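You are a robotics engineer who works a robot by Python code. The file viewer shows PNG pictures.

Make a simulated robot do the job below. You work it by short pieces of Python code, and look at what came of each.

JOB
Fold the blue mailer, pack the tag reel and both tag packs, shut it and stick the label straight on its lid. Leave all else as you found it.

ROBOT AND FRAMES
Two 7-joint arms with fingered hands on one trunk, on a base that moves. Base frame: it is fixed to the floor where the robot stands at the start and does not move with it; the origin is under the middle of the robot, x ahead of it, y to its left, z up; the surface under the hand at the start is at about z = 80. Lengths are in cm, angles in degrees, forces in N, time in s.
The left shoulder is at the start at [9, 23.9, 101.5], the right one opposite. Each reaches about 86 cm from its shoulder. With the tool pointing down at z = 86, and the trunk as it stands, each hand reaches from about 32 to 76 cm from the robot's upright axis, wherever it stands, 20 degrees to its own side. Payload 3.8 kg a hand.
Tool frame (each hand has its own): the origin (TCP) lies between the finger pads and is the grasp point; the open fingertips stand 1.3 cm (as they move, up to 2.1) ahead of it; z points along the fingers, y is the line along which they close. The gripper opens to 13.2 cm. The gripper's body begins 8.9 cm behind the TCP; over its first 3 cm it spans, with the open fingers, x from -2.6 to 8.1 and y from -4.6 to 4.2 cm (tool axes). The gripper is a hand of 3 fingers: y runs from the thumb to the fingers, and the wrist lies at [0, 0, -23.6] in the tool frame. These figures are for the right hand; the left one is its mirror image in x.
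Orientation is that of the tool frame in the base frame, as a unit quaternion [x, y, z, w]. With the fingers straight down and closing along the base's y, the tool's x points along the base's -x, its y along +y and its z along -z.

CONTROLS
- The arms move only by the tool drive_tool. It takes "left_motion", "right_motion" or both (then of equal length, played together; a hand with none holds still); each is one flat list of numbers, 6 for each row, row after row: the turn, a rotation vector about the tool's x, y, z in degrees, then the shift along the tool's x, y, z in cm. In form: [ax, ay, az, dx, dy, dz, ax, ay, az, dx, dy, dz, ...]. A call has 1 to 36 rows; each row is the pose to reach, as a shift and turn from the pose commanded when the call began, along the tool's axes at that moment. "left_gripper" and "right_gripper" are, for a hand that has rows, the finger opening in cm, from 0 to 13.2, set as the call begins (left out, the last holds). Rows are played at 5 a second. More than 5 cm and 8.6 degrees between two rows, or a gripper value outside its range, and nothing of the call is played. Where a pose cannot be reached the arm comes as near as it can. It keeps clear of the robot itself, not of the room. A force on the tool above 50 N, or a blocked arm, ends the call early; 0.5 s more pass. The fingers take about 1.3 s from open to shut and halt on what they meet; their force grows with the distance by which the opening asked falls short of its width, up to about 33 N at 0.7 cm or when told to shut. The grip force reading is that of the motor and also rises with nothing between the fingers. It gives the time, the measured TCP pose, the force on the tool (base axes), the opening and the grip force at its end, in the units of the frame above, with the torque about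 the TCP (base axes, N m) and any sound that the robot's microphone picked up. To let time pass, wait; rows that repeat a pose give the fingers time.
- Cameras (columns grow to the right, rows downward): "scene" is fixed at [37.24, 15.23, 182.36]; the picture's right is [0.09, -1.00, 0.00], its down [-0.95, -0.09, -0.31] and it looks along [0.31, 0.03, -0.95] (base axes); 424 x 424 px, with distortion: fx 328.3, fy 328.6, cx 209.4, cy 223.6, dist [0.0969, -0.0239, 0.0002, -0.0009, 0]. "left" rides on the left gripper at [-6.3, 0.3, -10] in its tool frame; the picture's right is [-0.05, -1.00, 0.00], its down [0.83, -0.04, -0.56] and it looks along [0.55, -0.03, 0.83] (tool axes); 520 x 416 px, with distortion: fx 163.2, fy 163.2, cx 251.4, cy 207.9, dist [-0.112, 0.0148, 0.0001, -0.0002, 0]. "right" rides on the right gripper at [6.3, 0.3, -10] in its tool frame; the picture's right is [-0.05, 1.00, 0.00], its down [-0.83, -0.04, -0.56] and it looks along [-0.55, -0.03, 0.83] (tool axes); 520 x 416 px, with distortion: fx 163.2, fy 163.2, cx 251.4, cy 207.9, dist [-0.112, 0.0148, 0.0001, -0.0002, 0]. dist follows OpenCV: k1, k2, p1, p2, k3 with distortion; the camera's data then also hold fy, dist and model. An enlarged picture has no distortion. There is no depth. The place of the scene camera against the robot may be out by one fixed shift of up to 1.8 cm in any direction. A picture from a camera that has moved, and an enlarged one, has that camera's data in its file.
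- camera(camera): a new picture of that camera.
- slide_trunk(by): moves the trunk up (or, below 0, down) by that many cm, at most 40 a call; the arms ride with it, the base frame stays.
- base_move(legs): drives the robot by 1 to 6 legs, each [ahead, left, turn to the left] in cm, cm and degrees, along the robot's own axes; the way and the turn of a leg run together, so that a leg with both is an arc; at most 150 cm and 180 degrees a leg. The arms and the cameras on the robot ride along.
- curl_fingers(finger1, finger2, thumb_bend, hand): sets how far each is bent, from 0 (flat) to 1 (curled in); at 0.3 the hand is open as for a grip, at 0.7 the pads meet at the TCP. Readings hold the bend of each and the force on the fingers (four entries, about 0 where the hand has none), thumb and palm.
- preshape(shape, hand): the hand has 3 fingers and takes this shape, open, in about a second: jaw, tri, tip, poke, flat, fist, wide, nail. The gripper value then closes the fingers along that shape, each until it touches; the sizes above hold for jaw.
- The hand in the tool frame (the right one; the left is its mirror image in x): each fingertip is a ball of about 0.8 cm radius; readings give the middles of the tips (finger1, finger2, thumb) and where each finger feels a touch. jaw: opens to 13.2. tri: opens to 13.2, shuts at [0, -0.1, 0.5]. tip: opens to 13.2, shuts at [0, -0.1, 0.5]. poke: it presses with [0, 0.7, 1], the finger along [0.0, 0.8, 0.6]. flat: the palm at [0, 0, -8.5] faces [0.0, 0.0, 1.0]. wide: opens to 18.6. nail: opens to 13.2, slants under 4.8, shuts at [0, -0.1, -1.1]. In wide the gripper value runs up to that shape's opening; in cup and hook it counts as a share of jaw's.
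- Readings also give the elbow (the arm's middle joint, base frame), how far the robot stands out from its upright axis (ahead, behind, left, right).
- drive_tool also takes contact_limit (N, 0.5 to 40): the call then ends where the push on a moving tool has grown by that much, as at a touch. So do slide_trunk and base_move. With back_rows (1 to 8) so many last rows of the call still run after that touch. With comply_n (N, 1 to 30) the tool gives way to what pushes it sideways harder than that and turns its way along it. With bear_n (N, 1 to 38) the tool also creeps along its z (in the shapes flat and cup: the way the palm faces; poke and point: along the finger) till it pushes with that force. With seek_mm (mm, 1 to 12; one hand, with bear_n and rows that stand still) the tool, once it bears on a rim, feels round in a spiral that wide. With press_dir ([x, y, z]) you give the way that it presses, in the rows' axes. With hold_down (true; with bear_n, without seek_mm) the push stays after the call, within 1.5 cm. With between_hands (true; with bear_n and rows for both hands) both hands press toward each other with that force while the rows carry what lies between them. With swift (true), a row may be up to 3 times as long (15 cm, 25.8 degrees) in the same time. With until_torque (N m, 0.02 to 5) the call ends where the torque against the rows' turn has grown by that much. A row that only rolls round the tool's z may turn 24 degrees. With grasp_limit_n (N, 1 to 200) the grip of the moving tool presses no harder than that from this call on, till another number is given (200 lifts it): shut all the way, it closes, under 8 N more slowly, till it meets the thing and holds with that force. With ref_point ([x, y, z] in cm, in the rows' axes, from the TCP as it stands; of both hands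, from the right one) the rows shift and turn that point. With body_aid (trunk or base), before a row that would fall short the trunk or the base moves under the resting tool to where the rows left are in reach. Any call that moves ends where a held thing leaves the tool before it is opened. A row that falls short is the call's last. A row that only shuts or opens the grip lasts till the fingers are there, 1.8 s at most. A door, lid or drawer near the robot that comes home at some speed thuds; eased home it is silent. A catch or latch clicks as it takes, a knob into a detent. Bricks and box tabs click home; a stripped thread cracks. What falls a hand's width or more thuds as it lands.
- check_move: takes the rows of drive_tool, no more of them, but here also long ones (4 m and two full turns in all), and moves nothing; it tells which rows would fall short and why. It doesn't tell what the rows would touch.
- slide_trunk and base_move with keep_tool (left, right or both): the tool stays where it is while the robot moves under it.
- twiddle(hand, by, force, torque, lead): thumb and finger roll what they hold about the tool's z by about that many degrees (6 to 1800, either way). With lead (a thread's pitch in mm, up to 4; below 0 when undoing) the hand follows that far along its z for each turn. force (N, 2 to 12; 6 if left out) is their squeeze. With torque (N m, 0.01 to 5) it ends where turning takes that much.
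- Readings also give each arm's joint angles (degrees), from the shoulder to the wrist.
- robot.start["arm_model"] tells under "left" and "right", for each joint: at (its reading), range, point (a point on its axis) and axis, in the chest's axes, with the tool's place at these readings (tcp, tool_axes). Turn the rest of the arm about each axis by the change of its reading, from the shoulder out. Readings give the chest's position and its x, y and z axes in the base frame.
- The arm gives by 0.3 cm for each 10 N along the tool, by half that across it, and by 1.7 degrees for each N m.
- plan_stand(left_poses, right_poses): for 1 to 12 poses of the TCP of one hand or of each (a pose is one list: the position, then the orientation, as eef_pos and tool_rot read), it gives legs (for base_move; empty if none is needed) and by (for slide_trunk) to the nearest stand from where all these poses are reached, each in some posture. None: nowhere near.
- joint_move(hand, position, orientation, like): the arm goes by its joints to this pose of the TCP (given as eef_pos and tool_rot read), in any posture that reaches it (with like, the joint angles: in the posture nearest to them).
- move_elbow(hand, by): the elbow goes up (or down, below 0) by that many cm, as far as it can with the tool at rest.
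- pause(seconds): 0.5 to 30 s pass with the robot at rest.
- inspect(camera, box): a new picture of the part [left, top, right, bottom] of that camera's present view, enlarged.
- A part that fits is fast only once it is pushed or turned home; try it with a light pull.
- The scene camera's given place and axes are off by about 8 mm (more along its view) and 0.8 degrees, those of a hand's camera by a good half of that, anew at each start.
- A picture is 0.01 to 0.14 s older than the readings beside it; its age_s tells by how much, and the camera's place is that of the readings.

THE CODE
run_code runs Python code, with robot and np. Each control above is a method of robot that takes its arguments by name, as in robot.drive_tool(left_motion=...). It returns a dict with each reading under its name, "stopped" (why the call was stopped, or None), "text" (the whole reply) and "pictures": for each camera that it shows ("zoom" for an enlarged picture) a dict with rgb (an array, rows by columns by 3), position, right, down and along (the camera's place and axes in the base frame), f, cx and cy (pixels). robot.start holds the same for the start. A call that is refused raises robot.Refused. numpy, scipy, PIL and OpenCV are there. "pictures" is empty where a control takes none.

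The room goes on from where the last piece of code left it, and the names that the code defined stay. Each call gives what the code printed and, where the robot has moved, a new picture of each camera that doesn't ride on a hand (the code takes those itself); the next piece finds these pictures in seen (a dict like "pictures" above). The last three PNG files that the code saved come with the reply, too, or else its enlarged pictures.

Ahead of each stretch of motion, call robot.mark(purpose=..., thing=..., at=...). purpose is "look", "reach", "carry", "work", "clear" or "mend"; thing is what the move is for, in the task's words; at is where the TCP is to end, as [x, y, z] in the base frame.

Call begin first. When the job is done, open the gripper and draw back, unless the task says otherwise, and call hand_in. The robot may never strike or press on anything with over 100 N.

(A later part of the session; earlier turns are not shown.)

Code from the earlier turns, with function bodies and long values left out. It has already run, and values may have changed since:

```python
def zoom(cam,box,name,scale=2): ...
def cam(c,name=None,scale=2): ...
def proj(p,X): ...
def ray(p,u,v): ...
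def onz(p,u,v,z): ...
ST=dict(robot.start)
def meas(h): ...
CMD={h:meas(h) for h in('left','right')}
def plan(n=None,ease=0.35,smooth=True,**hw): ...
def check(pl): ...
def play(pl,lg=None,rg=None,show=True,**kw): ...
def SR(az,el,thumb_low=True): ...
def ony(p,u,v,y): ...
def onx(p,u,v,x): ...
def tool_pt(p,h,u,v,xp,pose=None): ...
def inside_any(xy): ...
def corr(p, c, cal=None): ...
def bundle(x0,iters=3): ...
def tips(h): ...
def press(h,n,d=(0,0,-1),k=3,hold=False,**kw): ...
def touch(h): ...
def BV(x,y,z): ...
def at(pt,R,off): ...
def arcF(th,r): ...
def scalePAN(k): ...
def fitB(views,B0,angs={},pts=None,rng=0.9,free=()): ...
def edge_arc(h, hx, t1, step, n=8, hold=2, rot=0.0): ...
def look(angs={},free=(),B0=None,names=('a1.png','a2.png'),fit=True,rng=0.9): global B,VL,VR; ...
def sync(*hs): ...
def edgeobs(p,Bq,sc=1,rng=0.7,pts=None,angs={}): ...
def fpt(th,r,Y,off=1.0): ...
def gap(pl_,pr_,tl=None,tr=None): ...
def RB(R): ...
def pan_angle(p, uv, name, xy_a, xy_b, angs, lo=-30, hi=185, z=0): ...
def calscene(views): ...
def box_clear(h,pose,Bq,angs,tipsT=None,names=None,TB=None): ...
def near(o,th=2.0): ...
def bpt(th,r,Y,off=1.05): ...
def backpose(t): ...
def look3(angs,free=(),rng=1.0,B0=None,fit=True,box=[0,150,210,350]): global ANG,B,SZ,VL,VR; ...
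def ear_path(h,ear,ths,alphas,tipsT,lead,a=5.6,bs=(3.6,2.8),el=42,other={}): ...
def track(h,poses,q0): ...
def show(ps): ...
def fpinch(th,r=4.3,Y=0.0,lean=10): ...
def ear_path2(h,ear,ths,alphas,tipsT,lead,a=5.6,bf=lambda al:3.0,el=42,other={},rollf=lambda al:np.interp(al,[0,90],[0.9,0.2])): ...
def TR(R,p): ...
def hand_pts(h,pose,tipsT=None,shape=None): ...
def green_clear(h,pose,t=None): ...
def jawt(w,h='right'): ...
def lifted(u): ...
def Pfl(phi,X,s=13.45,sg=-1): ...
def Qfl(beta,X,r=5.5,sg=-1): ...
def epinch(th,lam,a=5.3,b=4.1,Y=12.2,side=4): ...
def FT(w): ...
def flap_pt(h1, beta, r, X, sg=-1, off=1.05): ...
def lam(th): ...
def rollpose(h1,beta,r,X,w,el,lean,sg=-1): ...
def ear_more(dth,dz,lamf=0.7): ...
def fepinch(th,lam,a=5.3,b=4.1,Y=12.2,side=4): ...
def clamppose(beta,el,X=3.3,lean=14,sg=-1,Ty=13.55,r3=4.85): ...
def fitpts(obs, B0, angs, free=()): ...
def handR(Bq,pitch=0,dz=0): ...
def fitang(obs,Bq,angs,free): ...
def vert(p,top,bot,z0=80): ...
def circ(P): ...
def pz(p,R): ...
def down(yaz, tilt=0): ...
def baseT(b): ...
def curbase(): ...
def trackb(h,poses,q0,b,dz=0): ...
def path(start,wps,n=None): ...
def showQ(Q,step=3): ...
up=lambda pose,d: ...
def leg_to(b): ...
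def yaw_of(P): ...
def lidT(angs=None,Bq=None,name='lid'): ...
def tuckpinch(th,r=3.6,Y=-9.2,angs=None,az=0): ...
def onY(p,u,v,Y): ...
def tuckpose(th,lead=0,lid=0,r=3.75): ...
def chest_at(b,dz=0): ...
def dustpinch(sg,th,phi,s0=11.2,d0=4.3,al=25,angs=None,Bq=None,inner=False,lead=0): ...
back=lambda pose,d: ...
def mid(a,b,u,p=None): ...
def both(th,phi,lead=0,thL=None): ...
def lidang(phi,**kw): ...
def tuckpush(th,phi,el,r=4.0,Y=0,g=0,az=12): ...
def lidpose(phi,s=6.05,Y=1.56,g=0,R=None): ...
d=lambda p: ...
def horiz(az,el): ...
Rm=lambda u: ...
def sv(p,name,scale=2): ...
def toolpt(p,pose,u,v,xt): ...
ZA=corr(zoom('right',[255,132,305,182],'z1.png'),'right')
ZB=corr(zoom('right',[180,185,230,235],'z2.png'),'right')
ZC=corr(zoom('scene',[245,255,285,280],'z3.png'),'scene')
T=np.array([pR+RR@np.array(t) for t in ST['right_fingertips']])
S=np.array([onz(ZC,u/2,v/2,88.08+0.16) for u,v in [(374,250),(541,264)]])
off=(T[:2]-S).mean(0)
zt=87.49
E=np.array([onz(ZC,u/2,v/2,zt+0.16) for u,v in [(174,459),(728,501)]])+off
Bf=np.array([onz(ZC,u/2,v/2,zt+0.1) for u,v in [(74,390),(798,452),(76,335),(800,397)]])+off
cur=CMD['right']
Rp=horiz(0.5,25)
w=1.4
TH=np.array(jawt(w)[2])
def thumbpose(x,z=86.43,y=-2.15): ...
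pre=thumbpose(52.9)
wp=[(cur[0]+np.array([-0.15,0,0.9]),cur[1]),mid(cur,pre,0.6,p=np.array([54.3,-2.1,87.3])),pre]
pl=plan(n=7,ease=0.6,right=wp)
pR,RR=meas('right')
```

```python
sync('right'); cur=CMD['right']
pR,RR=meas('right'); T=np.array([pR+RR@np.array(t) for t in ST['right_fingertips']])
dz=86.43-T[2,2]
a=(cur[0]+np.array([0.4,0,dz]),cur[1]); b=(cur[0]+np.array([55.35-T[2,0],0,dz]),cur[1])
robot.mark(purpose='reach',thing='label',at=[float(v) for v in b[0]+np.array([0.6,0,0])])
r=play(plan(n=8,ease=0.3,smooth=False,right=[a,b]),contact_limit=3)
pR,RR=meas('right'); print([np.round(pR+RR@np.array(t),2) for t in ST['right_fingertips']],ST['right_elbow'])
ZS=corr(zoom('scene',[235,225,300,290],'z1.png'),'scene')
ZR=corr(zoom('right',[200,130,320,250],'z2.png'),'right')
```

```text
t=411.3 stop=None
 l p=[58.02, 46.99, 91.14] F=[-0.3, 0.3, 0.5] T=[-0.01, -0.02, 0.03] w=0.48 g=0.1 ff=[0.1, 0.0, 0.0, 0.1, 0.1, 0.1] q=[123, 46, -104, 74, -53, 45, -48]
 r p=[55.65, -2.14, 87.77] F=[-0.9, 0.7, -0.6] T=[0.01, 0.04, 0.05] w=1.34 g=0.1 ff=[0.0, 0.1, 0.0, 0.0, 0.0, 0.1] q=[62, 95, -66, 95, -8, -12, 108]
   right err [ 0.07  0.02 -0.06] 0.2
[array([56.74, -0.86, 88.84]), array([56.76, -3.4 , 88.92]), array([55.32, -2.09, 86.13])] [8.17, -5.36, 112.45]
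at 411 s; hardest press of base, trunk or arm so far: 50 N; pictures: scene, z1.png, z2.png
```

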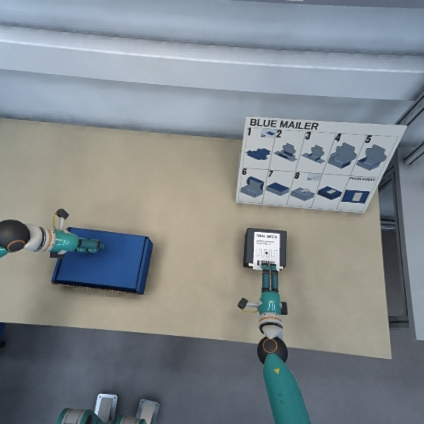

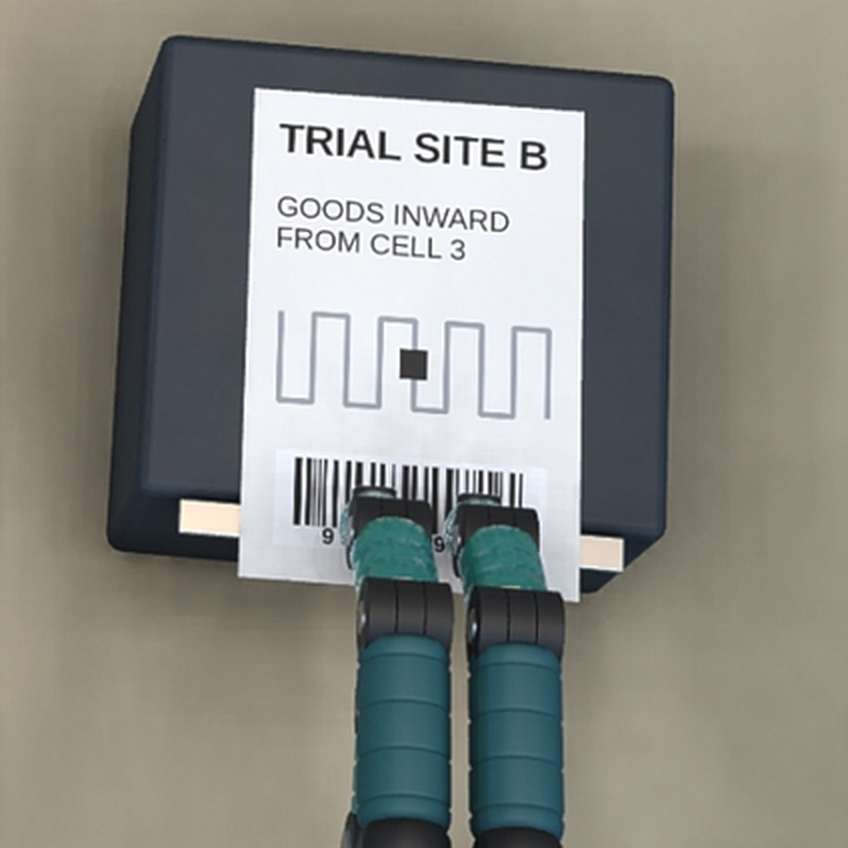

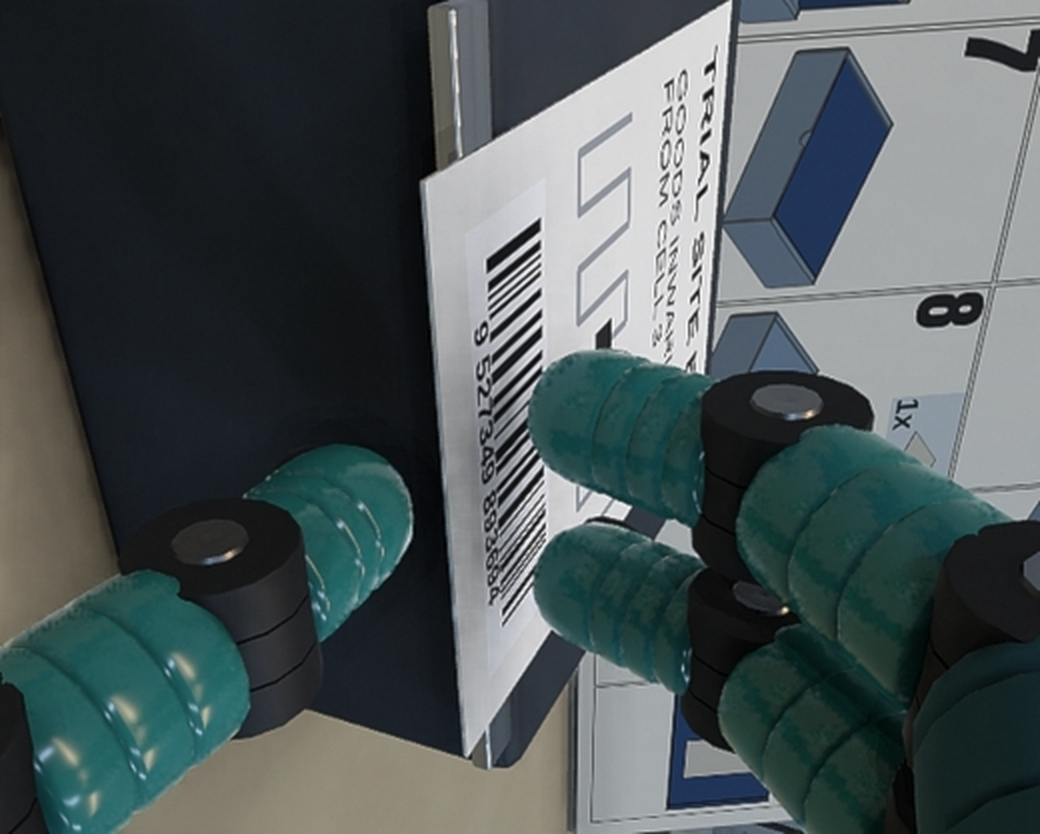

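```python
cur=CMD['right']
rowsP=[(cur[0]+np.array([dx,0,dz]),cur[1]) for dx,dz in [(0.05,0.18),(0.15,0.33)]+[(0.15+0.09*i,0.33) for i in range(1,9)]]
r=play({'right':rowsP},contact_limit=2.5); print(r['text'][:200])
pR,RR=meas('right'); print([np.round(pR+RR@np.array(t),2) for t in ST['right_fingertips']],ST['right_elbow'])
ZS=corr(zoom('scene',[235,225,300,290],'z1.png'),'scene')
ZR=corr(zoom('right',[200,130,320,250],'z2.png'),'right')
```

```text
t=413.7 stop=None
 l p=[58.01, 46.98, 91.14] F=[-0.6, 0.8, -0.3] T=[-0.02, 0.01, 0.0] w=0.48 g=0.0 ff=[0.0, 0.0, 0.0, 0.0, 0.0, 0.0] q=[123, 46, -104, 74, -53, 45, -48]
 r p=[56.36, -2.17, 88.24] F=[-0.9, 0.0, -0.8] T=[0.01, 0.02, 0.03] w=1.38 g=0.1 ff=[0.1, 0.0, 0.0, 0.1, 1.1, 0.0] q=[66, 94, -68, 94, -5, -12, 106]
  >right_touch: [-, -, [0.01, -0.86, 0.35]]
   right err [-0.09 -0.01  0.08] 0.1
t: 413.7
left_eef_pos: [58.01, 46.98, 91.14]
left_tool_rot: [0.013, 0.966, -0.245, 0.084]
left_force: [-0.6, 0.8, -0.3]
left_wrist_torque: [-0.02, 0.01, 0.0]
left_width: 0.48
left_finger_force: 0.0
le
[array([57.45, -0.89, 89.31]), array([57.47, -3.43, 89.39]), array([56.05, -2.26, 86.46])] [8.99, -5.15, 112.3]
at 414 s; hardest press of base, trunk or arm so far: 50 N; pictures: scene, z1.png, z2.png
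```

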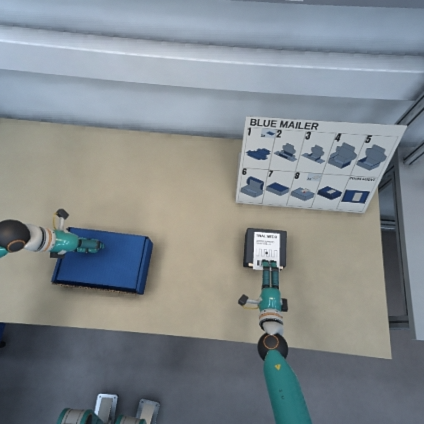

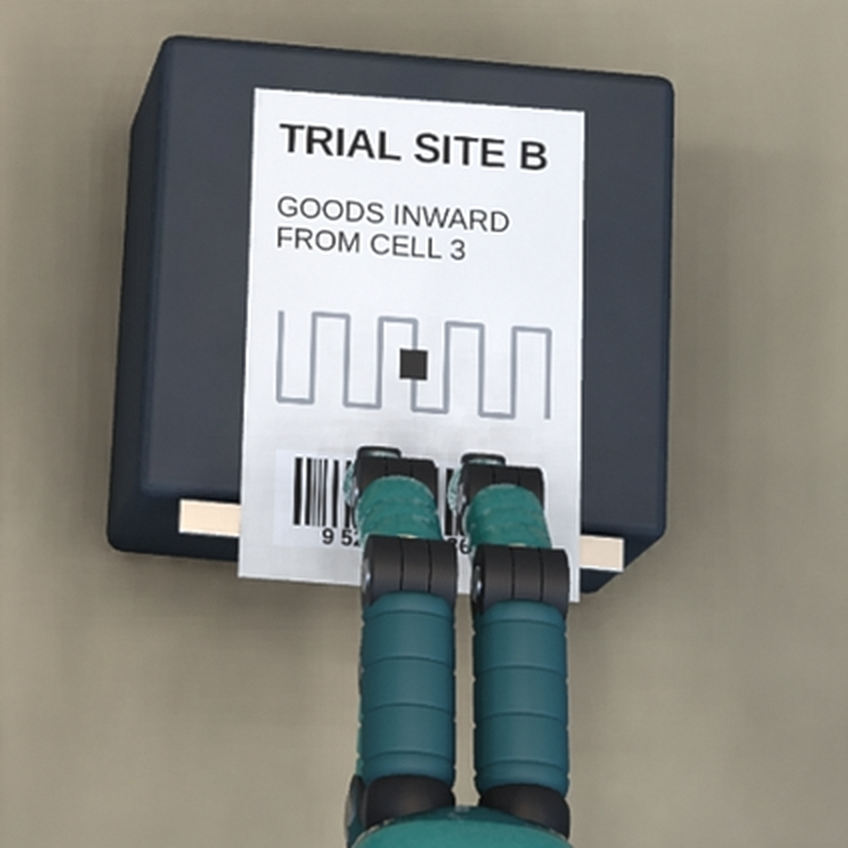

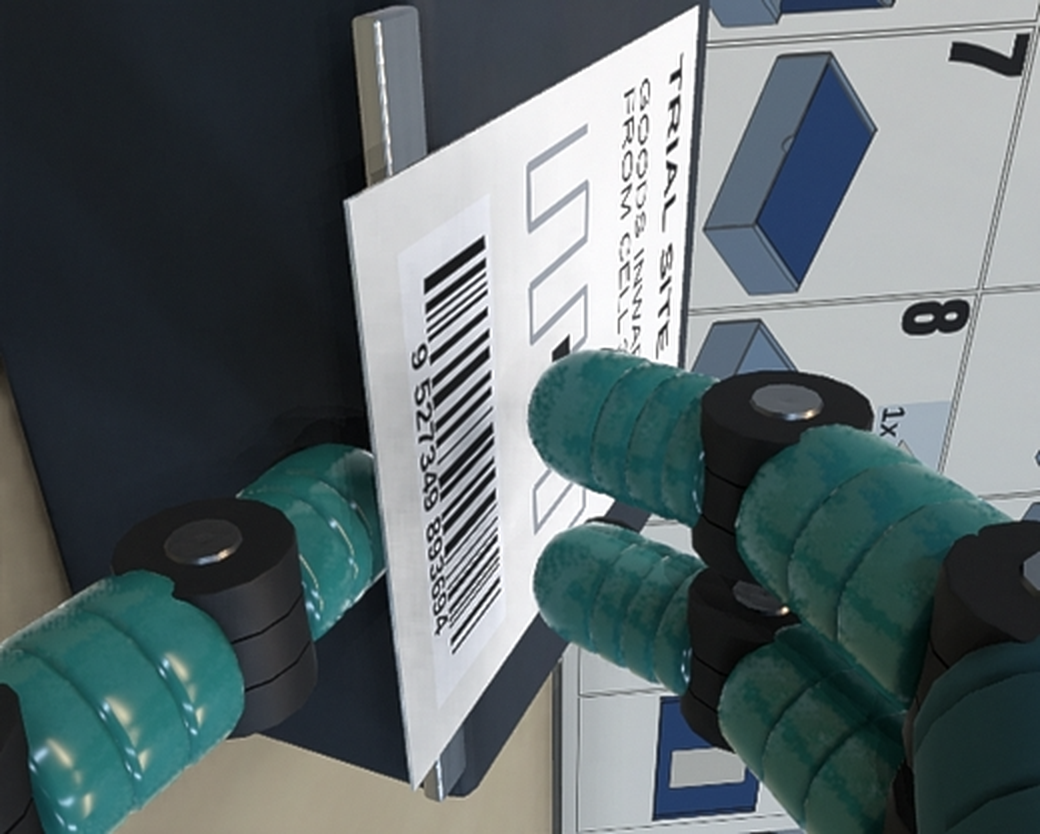

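```python
sync('right'); cur=CMD['right']
tg=(np.array([55.86,-2.17,87.66]),cur[1])
r=play(plan(n=3,ease=0.3,right=[tg]))
pR,RR=meas('right'); print([np.round(pR+RR@np.array(t),2) for t in ST['right_fingertips']])
r=play({'right':[CMD['right']]*2},rg=0,grasp_limit_n=20)
pR,RR=meas('right'); print([np.round(pR+RR@np.array(t),2) for t in ST['right_fingertips']],ST['right_fingertips'])
if 'right_touch' in r: print([None if t is None else np.round(pR+RR@np.array(t),2) for t in r['right_touch']])
ZS=corr(zoom('scene',[235,225,300,290],'z1.png'),'scene')
ZR=corr(zoom('right',[200,130,320,250],'z2.png'),'right')
```

```text
t=414.7 stop=None
 l p=[58.02, 46.99, 91.13] F=[-0.2, 1.2, -0.1] T=[-0.01, 0.01, 0.0] w=0.48 g=0.0 ff=[0.1, 0.0, 0.1, 0.0, 0.0, 0.0] q=[123, 46, -104, 74, -53, 45, -48]
 r p=[55.96, -2.13, 87.6] F=[0.2, 0.4, 0.8] T=[-0.02, 0.02, 0.03] w=1.44 g=0.0 ff=[0.0, 0.1, 0.0, 0.1, 0.0, 0.0] q=[62, 94, -66, 94, -8, -12, 108]
   right err [ 0.1   0.04 -0.06] 0.1
[array([57.05, -0.85, 88.67]), array([57.07, -3.39, 88.75]), array([55.6 , -2.14, 85.96])]
t=416.2 stop=None
 l p=[58.0, 46.99, 91.15] F=[-0.7, 0.3, -0.1] T=[0.01, 0.01, -0.01] w=0.48 g=0.0 ff=[0.0, 0.0, 0.0, 0.0, 0.1, 0.0] q=[123, 46, -104, 74, -53, 45, -48]
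 r p=[56.06, -2.15, 87.68] F=[-0.3, 0.1, 1.8] T=[0.0, -0.1, 0.03] w=0.08 g=19.5 ff=[8.6, 7.4, 0.1, 0.0, 15.0, 0.0] q=[62, 94, -65, 94, -8, -12, 108]
  >right_touch: [[1.22, 0.2, 0.76], [-1.12, 0.27, 0.77], [0.03, -0.26, 0.49]]
   right err [0.2  0.02 0.02] 0.2
[array([56.85, -0.98, 88.12]), array([56.68, -3.4 , 88.09]), array([55.93, -2.13, 86.81])] [[1.17, 0.74, 0.52], [-1.25, 0.64, 0.38], [0.02, -0.84, 0.26]]
[array([56.83, -0.93, 87.53]), array([56.87, -3.27, 87.59]), array([56.39, -2.12, 87.23])]
at 416 s; hardest press of base, trunk or arm so far: 50 N; pictures: scene, z1.png, z2.png
```

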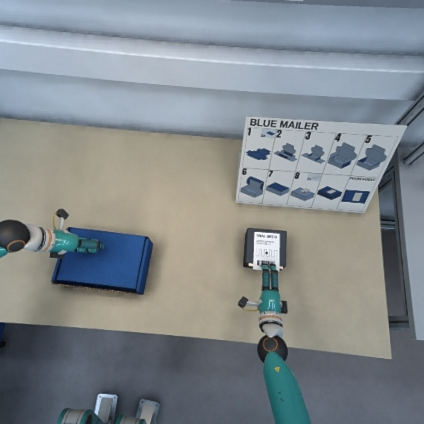

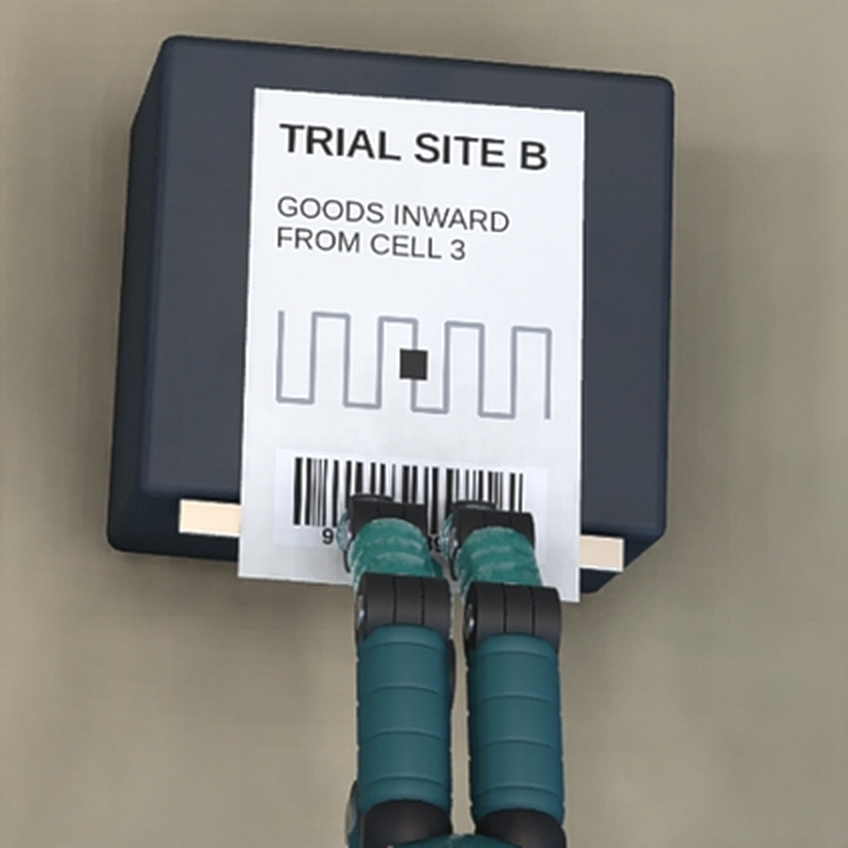

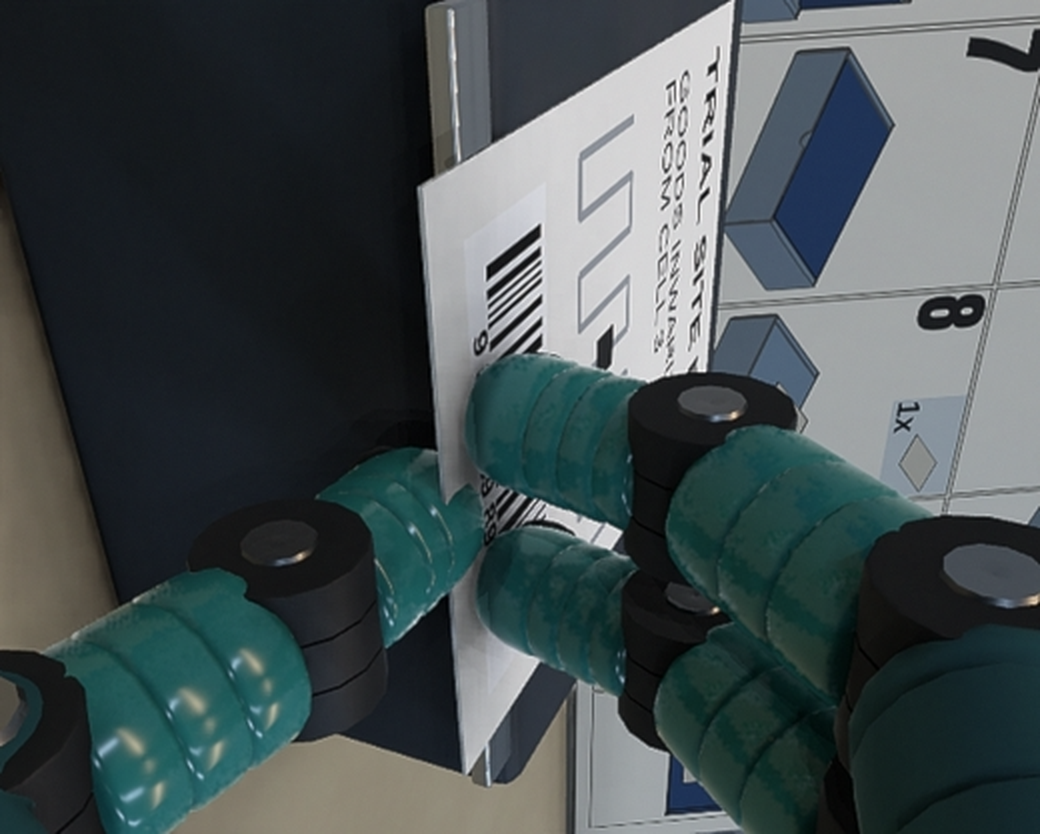

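```python
cur=CMD['right']
robot.mark(purpose='work',thing='label',at=[float(v) for v in cur[0]+np.array([-2.0,0,0.3])])
r=play({'right':[cur,cur]+[(cur[0]+np.array([-0.11*i,0,0.0]),cur[1]) for i in range(1,5)]},rg=0,grasp_limit_n=200)
def rep():
    pR,RR=meas('right'); print('tips',[np.round(pR+RR@np.array(t),2) for t in ST['right_fingertips']],ST['right_fingertips'])
    if 'right_touch' in r: print('touch',[None if t is None else np.round(pR+RR@np.array(t),2) for t in r['right_touch']])
rep()
ZS=corr(zoom('scene',[235,225,300,290],'z1.png'),'scene')
ZR=corr(zoom('right',[200,130,320,250],'z2.png'),'right')
```

```text
t=417.6 stop=None
 l p=[58.01, 47.01, 91.17] F=[0.1, 0.4, 0.5] T=[0.0, -0.04, 0.0] w=0.48 g=0.1 ff=[0.0, 0.0, 0.0, 0.1, 0.0, 0.1] q=[123, 46, -104, 74, -53, 45, -48]
 r p=[56.03, -2.14, 87.7] F=[9.0, -1.8, 1.3] T=[-0.02, -0.16, -0.04] w=0.14 g=32.3 ff=[13.0, 13.2, 0.1, 0.1, 28.2, 0.1] q=[61, 94, -64, 95, -9, -12, 109]
  >right_touch: [[1.19, 0.25, 0.87], [-1.16, 0.25, 0.86], [-0.06, -0.16, 0.17]]
   right err [0.61 0.03 0.04] 0.6
tips [array([56.81, -0.97, 88.15]), array([56.65, -3.39, 88.12]), array([55.99, -2.16, 87.05])] [[1.17, 0.74, 0.52], [-1.25, 0.64, 0.38], [-0.02, -0.61, 0.24]]
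touch [array([56.92, -0.95, 87.55]), array([56.92, -3.3 , 87.56]), array([56.12, -2.2 , 87.48])]
at 418 s; hardest press of base, trunk or arm so far: 50 N; pictures: scene, z1.png, z2.png
```

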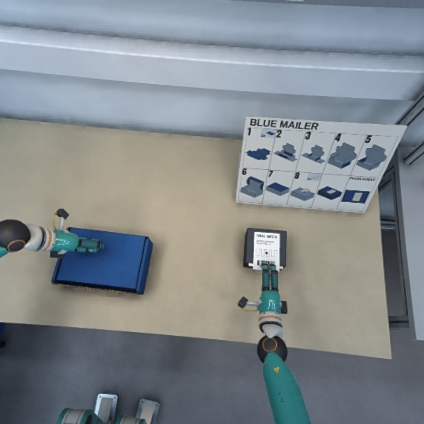

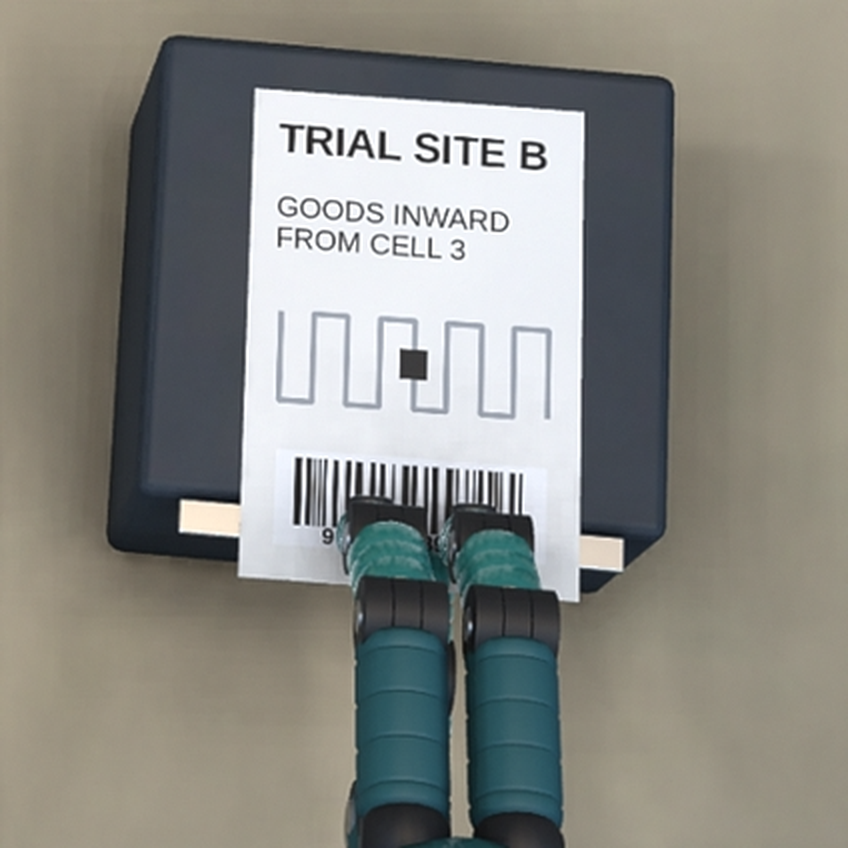

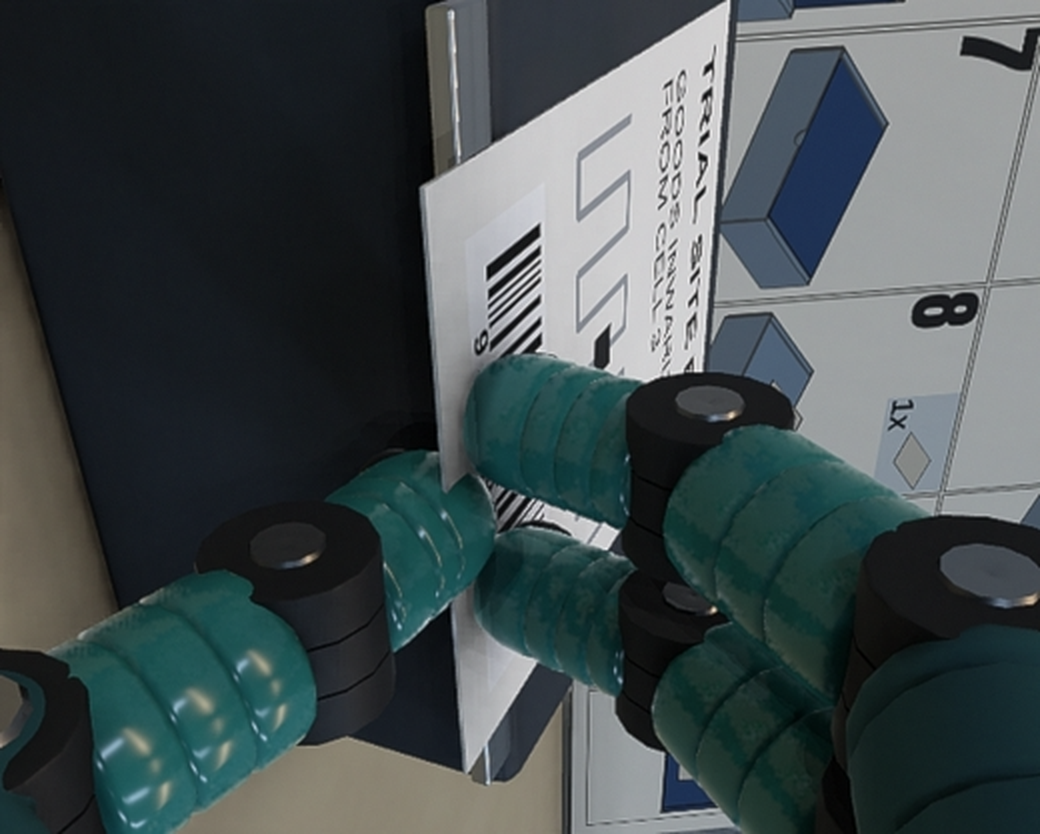

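```python
cur=CMD['right']
r=play({'right':[(cur[0]+np.array([0.0,0,0.15*i]),cur[1]) for i in range(1,5)]})
rep()
ZS=corr(zoom('scene',[235,225,300,290],'z1.png'),'scene')
ZR=corr(zoom('right',[200,130,320,250],'z2.png'),'right')
```

```text
t=418.7 stop=None
 l p=[58.01, 46.99, 91.16] F=[-0.3, 0.1, 0.5] T=[-0.06, 0.02, 0.01] w=0.48 g=0.0 ff=[0.0, 0.0, 0.1, 0.0, 0.0, 0.0] q=[123, 46, -104, 74, -53, 45, -48]
 r p=[55.86, -2.19, 87.94] F=[6.6, -1.6, -2.3] T=[-0.01, -0.06, -0.02] w=0.09 g=32.6 ff=[11.9, 12.3, 0.1, 0.0, 32.7, 0.0] q=[63, 95, -66, 95, -7, -12, 107]
  >right_touch: [[1.27, 0.07, 0.65], [-1.09, 0.14, 0.64], [0.0, -0.24, 0.3]]
   right err [ 0.44 -0.02 -0.32] 0.2
tips [array([56.62, -1.02, 88.2 ]), array([56.56, -3.4 , 88.33]), array([55.81, -2.21, 87.29])] [[1.17, 0.56, 0.58], [-1.21, 0.65, 0.46], [-0.02, -0.61, 0.24]]
touch [array([56.47, -0.92, 87.72]), array([56.5 , -3.28, 87.79]), array([56.03, -2.19, 87.59])]
at 419 s; hardest press of base, trunk or arm so far: 50 N; pictures: scene, z1.png, z2.png
```

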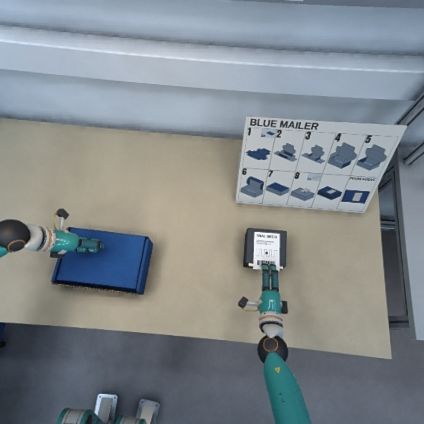

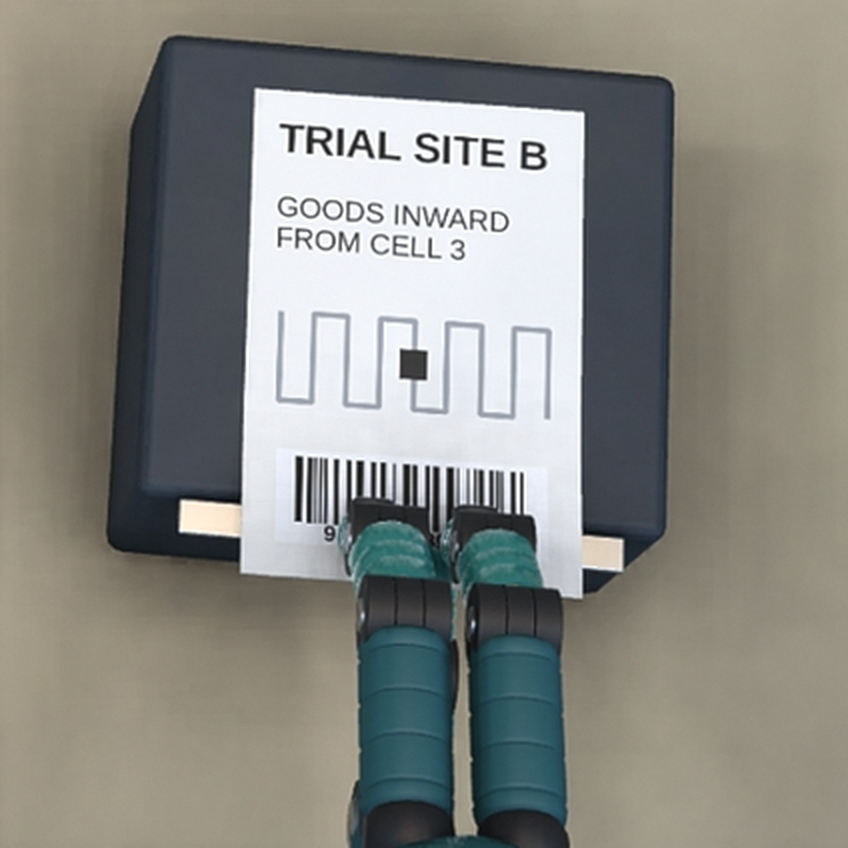

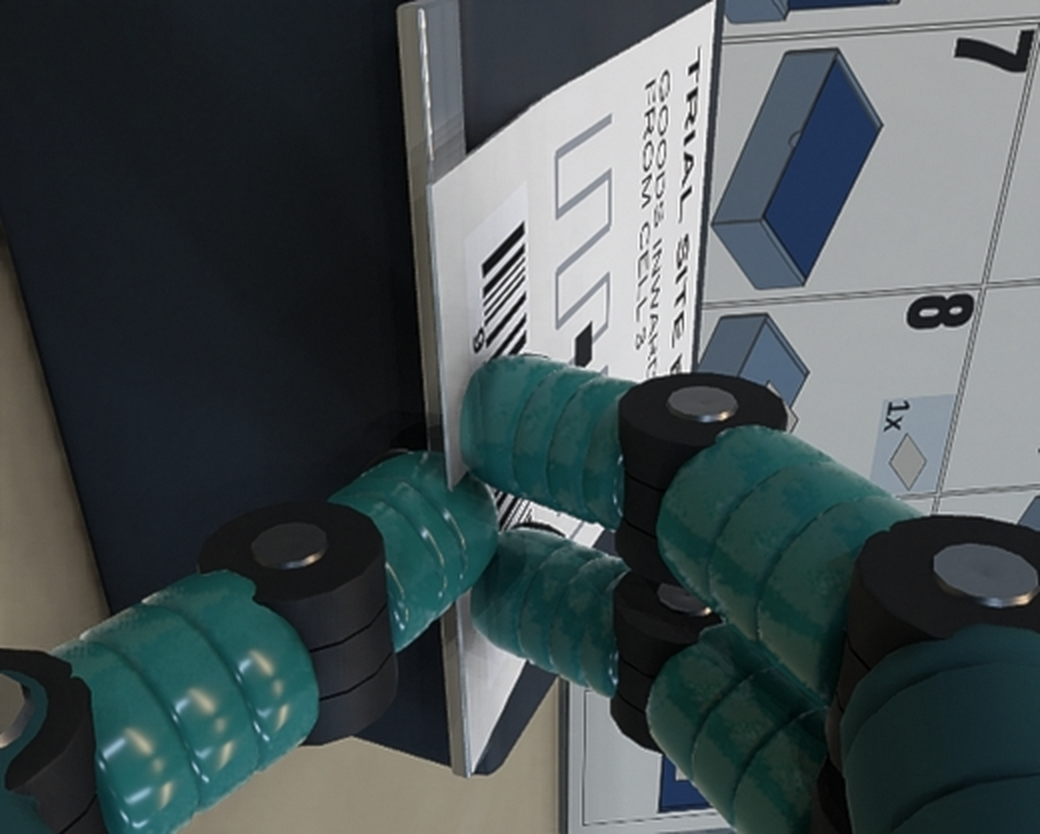

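```python
ZA=corr(zoom('right',[235,115,305,185],'z1.png'),'right')
for uv in [(535,102),(714,2),(432,184)]:
    d=ray(ZR,uv[0]/2,uv[1]/2); o=ZR['position']; 
    for yy in (1.5,1.75):
        print(uv,yy,o+d*(yy-o[1])/d[1],end=' ')
    print(onz(ZR,uv[0]/2,uv[1]/2,87.49))
```

```text
(535, 102) 1.5 [60.2   1.5  87.22] (535, 102) 1.75 [59.05  1.75 87.7 ] [59.56  1.64 87.49]
(714, 2) 1.5 [68.89  1.5  87.17] (714, 2) 1.75 [67.01  1.75 87.66] [67.67  1.66 87.49]
(432, 184) 1.5 [56.45  1.5  87.68] (432, 184) 1.75 [55.62  1.75 88.12] [56.79  1.39 87.49]
at 419 s; hardest press of base, trunk or arm so far: 50 N; pictures: z1.png
```

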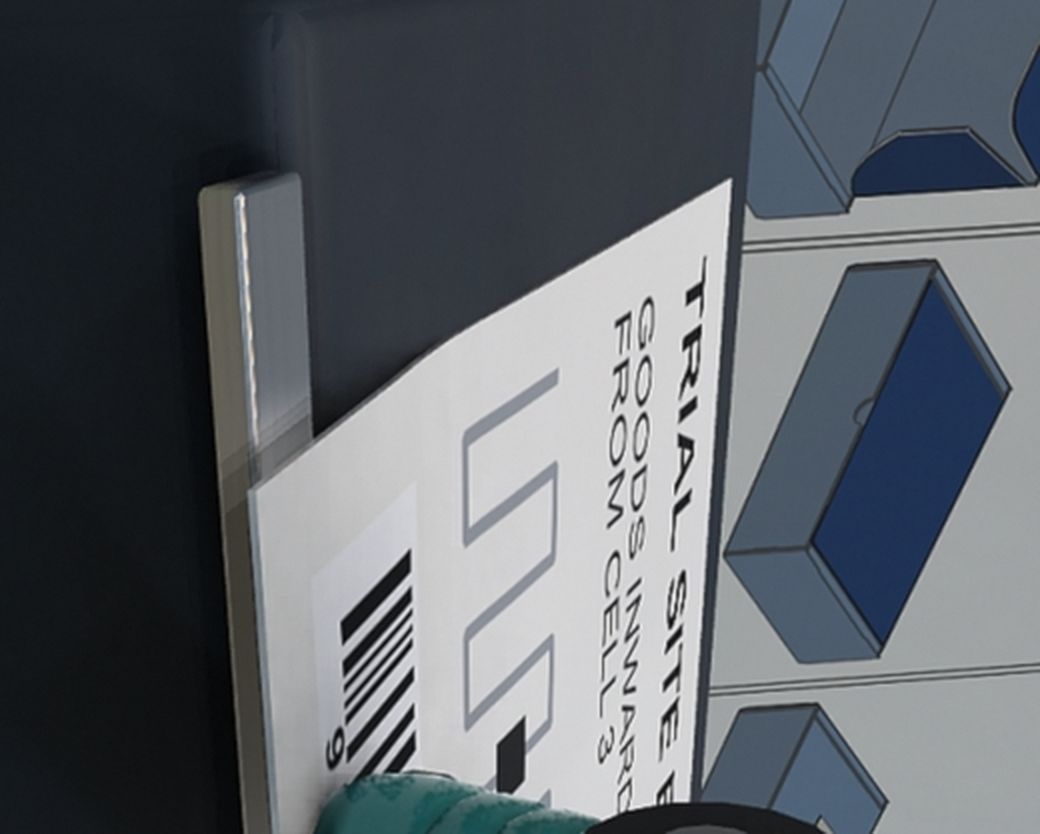

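```python
cur=CMD['right']
robot.mark(purpose='work',thing='label',at=[float(v) for v in cur[0]+np.array([0.75,0,1.1])])
r=play({'right':[(cur[0]+np.array([dx,0,dz]),cur[1]) for dx,dz in [(0.15,0.25),(0.3,0.5),(0.45,0.72),(0.62,0.93),(0.78,1.12)]]})
rep()
ZS=corr(zoom('scene',[235,225,300,290],'z1.png'),'scene')
ZR=corr(zoom('right',[190,115,320,245],'z2.png'),'right')
```

```text
t=420.0 stop=None
 l p=[58.0, 46.93, 91.2] F=[0.0, 0.2, 1.4] T=[-0.01, -0.04, 0.01] w=0.48 g=0.0 ff=[0.0, 0.0, 0.1, 0.0, 0.0, 0.1] q=[123, 46, -104, 74, -53, 45, -48]
 r p=[56.08, -2.23, 88.59] F=[-3.8, -0.4, -8.3] T=[-0.01, 0.06, 0.02] w=0.03 g=33.3 ff=[11.4, 11.9, 0.0, 0.0, 36.9, 0.0] q=[67, 96, -70, 95, -2, -12, 104]
  >right_touch: [[1.19, -0.21, 0.45], [-1.12, -0.07, 0.47], [-0.05, -0.45, 0.59]]
   right err [-0.12 -0.06 -0.79] 0.5
tips [array([56.56, -1.02, 88.74]), array([56.61, -3.41, 88.68]), array([55.99, -2.27, 87.74])] [[1.21, 0.35, 0.37], [-1.18, 0.32, 0.43], [-0.04, -0.8, 0.29]]
touch [array([56.39, -1.04, 88.2 ]), array([56.47, -3.35, 88.32]), array([56.41, -2.28, 87.93])]
at 420 s; hardest press of base, trunk or arm so far: 50 N; pictures: scene, z1.png, z2.png
```

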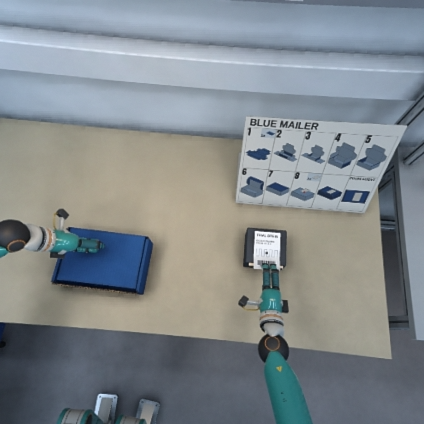

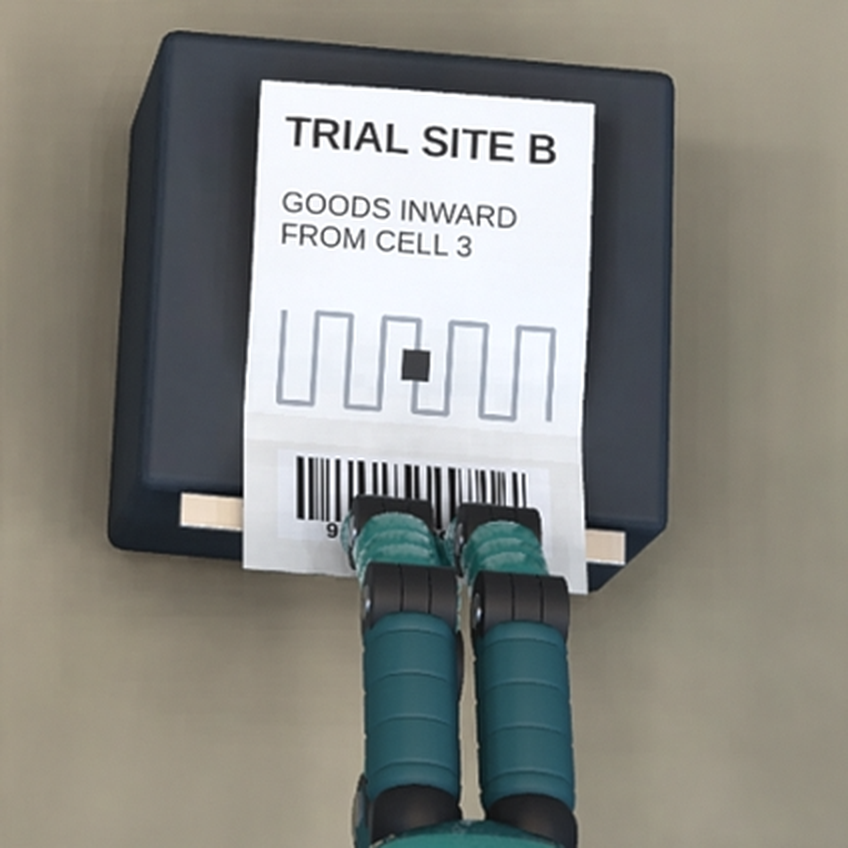

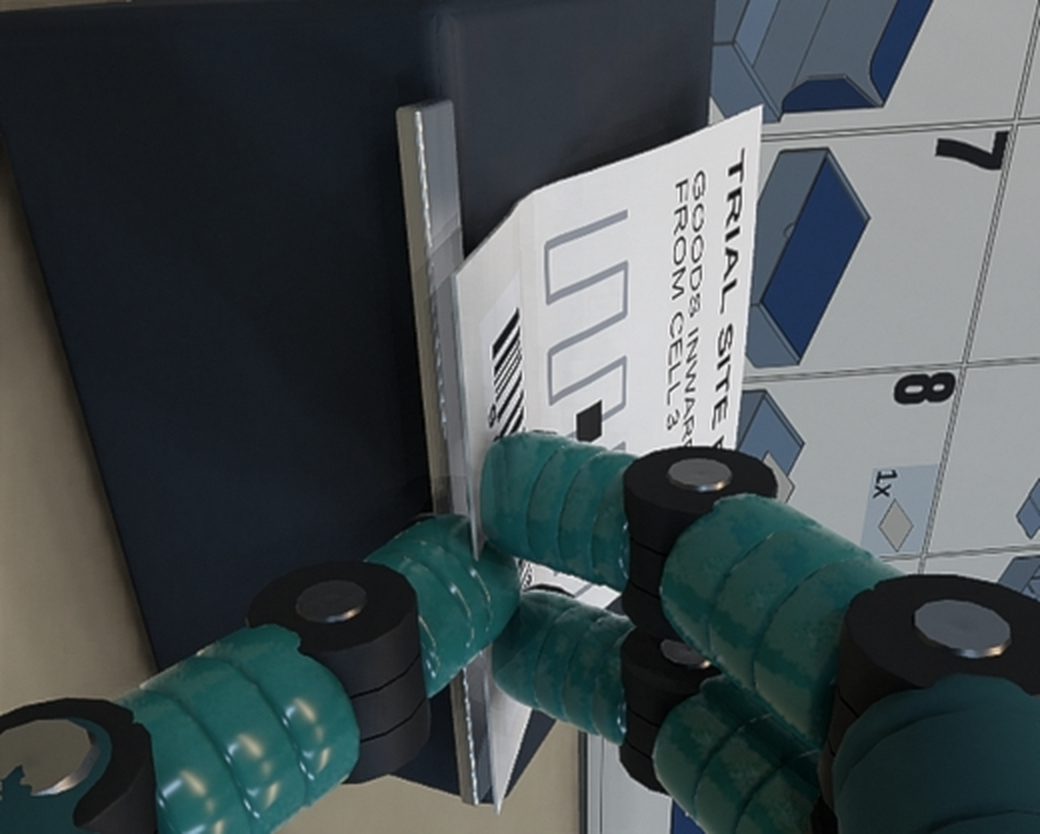

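```python
cur=CMD['right']
robot.mark(purpose='carry',thing='label',at=[float(v) for v in cur[0]+np.array([-2.0,0,-0.4])])
r=play({'right':[(cur[0]+np.array([dx,0,dz]),cur[1]) for dx,dz in [(-0.1,-0.25),(-0.3,-0.5),(-0.55,-0.7),(-0.85,-0.75),(-1.2,-0.7),(-1.6,-0.6),(-2.0,-0.45)]]})
rep()
ZS=corr(zoom('scene',[235,225,300,290],'z1.png'),'scene')
ZR=corr(zoom('right',[190,115,320,245],'z2.png'),'right')
```

```text
t=421.8 stop=None
 l p=[58.02, 47.07, 91.1] F=[-0.3, 0.1, 0.1] T=[0.01, -0.02, -0.01] w=0.48 g=0.1 ff=[0.1, 0.0, 0.0, 0.0, 0.1, 0.0] q=[123, 46, -104, 74, -53, 45, -48]
 r p=[54.26, -2.04, 88.97] F=[1.0, 0.0, 1.0] T=[-0.02, -0.06, -0.02] w=0.02 g=32.5 ff=[14.1, 14.8, 0.0, 0.1, 27.1, 0.1] q=[59, 98, -63, 99, -8, -13, 109]
  >right_touch: [[1.24, -0.05, 0.36], [-1.09, -0.14, 0.37], [0.0, -0.26, 0.22]]
   right err [0.06 0.13 0.04] 0.2
tips [array([54.85, -0.82, 89.15]), array([54.76, -3.25, 89.16]), array([54.26, -1.97, 88.41])] [[1.22, 0.42, 0.45], [-1.21, 0.39, 0.37], [0.07, -0.51, 0.24]]
touch [array([54.56, -0.8 , 88.77]), array([54.54, -3.13, 88.68]), array([54.35, -2.04, 88.64])]
at 422 s; hardest press of base, trunk or arm so far: 50 N; pictures: scene, z1.png, z2.png
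```

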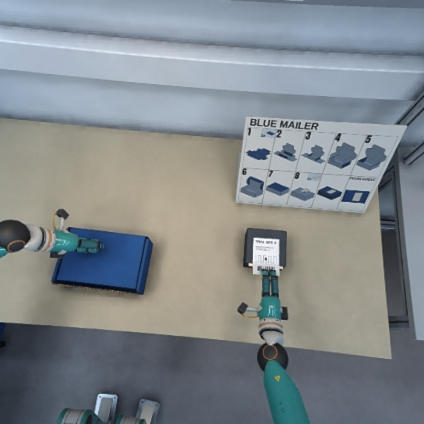

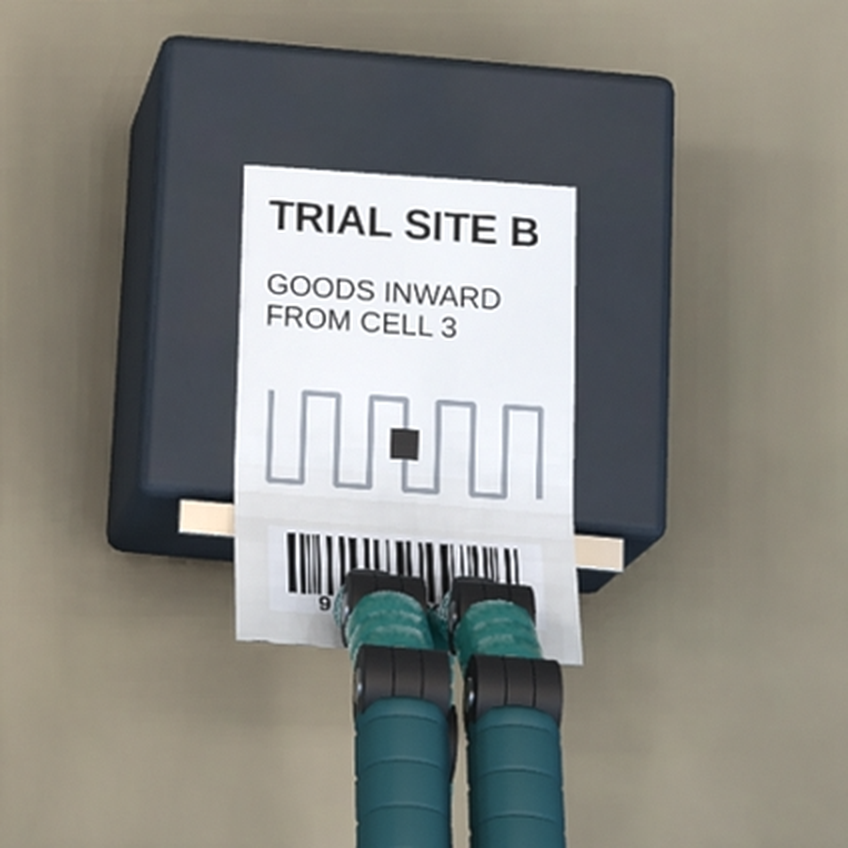

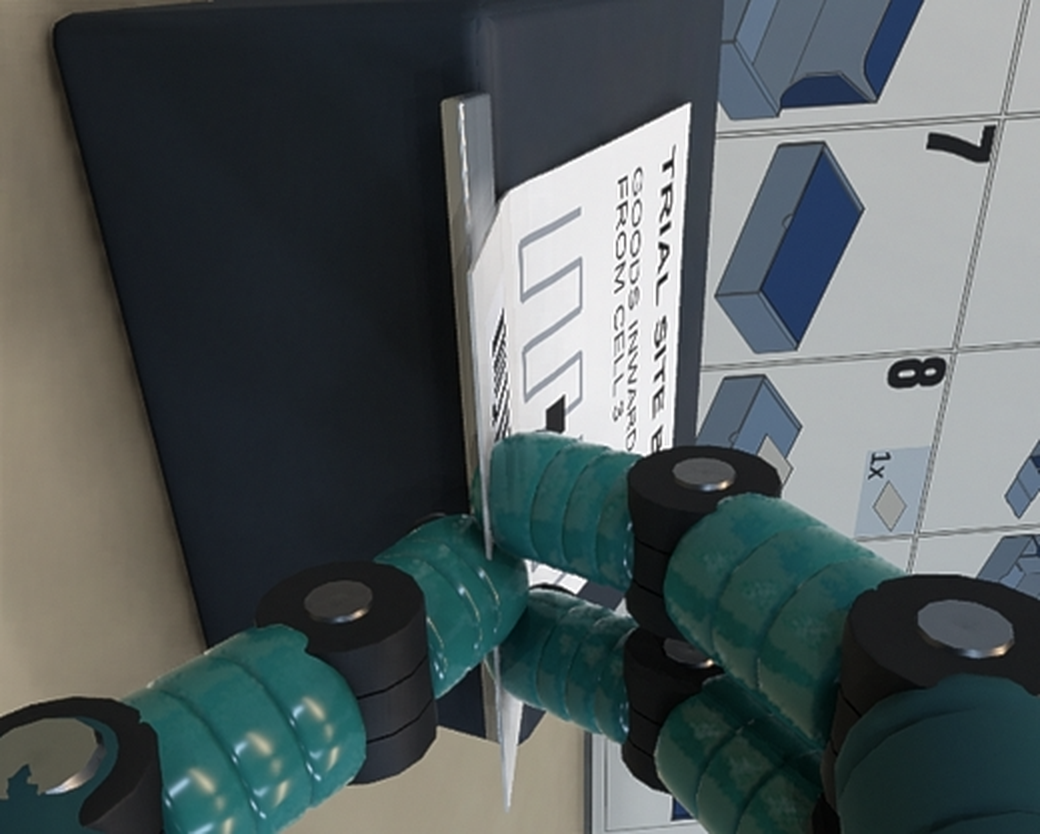

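```python
cur=CMD['right']
tg=(cur[0]+np.array([-1.0,1.5,8.5]),cur[1])
pl=plan(n=9,ease=0.8,right=[(cur[0]+np.array([0,0,3.5]),cur[1]),tg]); check(pl)
robot.mark(purpose='carry',thing='label',at=[50.7,44.7,90.0])
r=play(pl,grasp_limit_n=14)
rep(); print(ST['right_elbow'])
ZS=corr(zoom('scene',[232,220,312,300],'z1.png'),'scene')
ZR=corr(zoom('right',[130,100,330,260],'z2.png'),'right')
VL=corr(cam('left','vl.png'),'left')
```

```text
check: 9 rows; every row is in reach
right fingertips at the last pose, as now bent (base frame): [[53.8, 0.6, 97.5], [53.8, -1.8, 97.5], [53.2, -0.6, 96.7]]
t=423.9 stop=None
 l p=[58.03, 47.08, 91.14] F=[-0.3, -0.2, -0.4] T=[0.0, 0.0, -0.01] w=0.48 g=0.1 ff=[0.1, 0.0, 0.0, 0.1, 0.1, 0.0] q=[123, 46, -104, 74, -53, 45, -48]
 r p=[53.28, -0.7, 97.26] F=[-0.1, 0.1, -0.4] T=[0.0, 0.0, 0.02] w=0.01 g=14.3 ff=[5.1, 5.6, 0.1, 0.0, 11.3, 0.0] q=[80, 107, -76, 107, 26, -14, 81]
  >right_touch: [[1.11, -0.05, 0.35], [-0.98, -0.1, 0.41], [-0.07, -0.26, 0.23]]
   right err [ 0.08 -0.03 -0.17] 0.1
tips [array([53.86,  0.52, 97.44]), array([53.83, -1.94, 97.51]), array([53.22, -0.62, 96.48])] [[1.22, 0.42, 0.45], [-1.24, 0.46, 0.38], [0.08, -0.73, 0.29]]
touch [array([53.57,  0.41, 97.06]), array([53.61, -1.68, 96.99]), array([53.37, -0.77, 96.93])]
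[4.55, -5.26, 118.63]
at 424 s; hardest press of base, trunk or arm so far: 50 N; pictures: scene, z1.png, z2.png, vl.png
```

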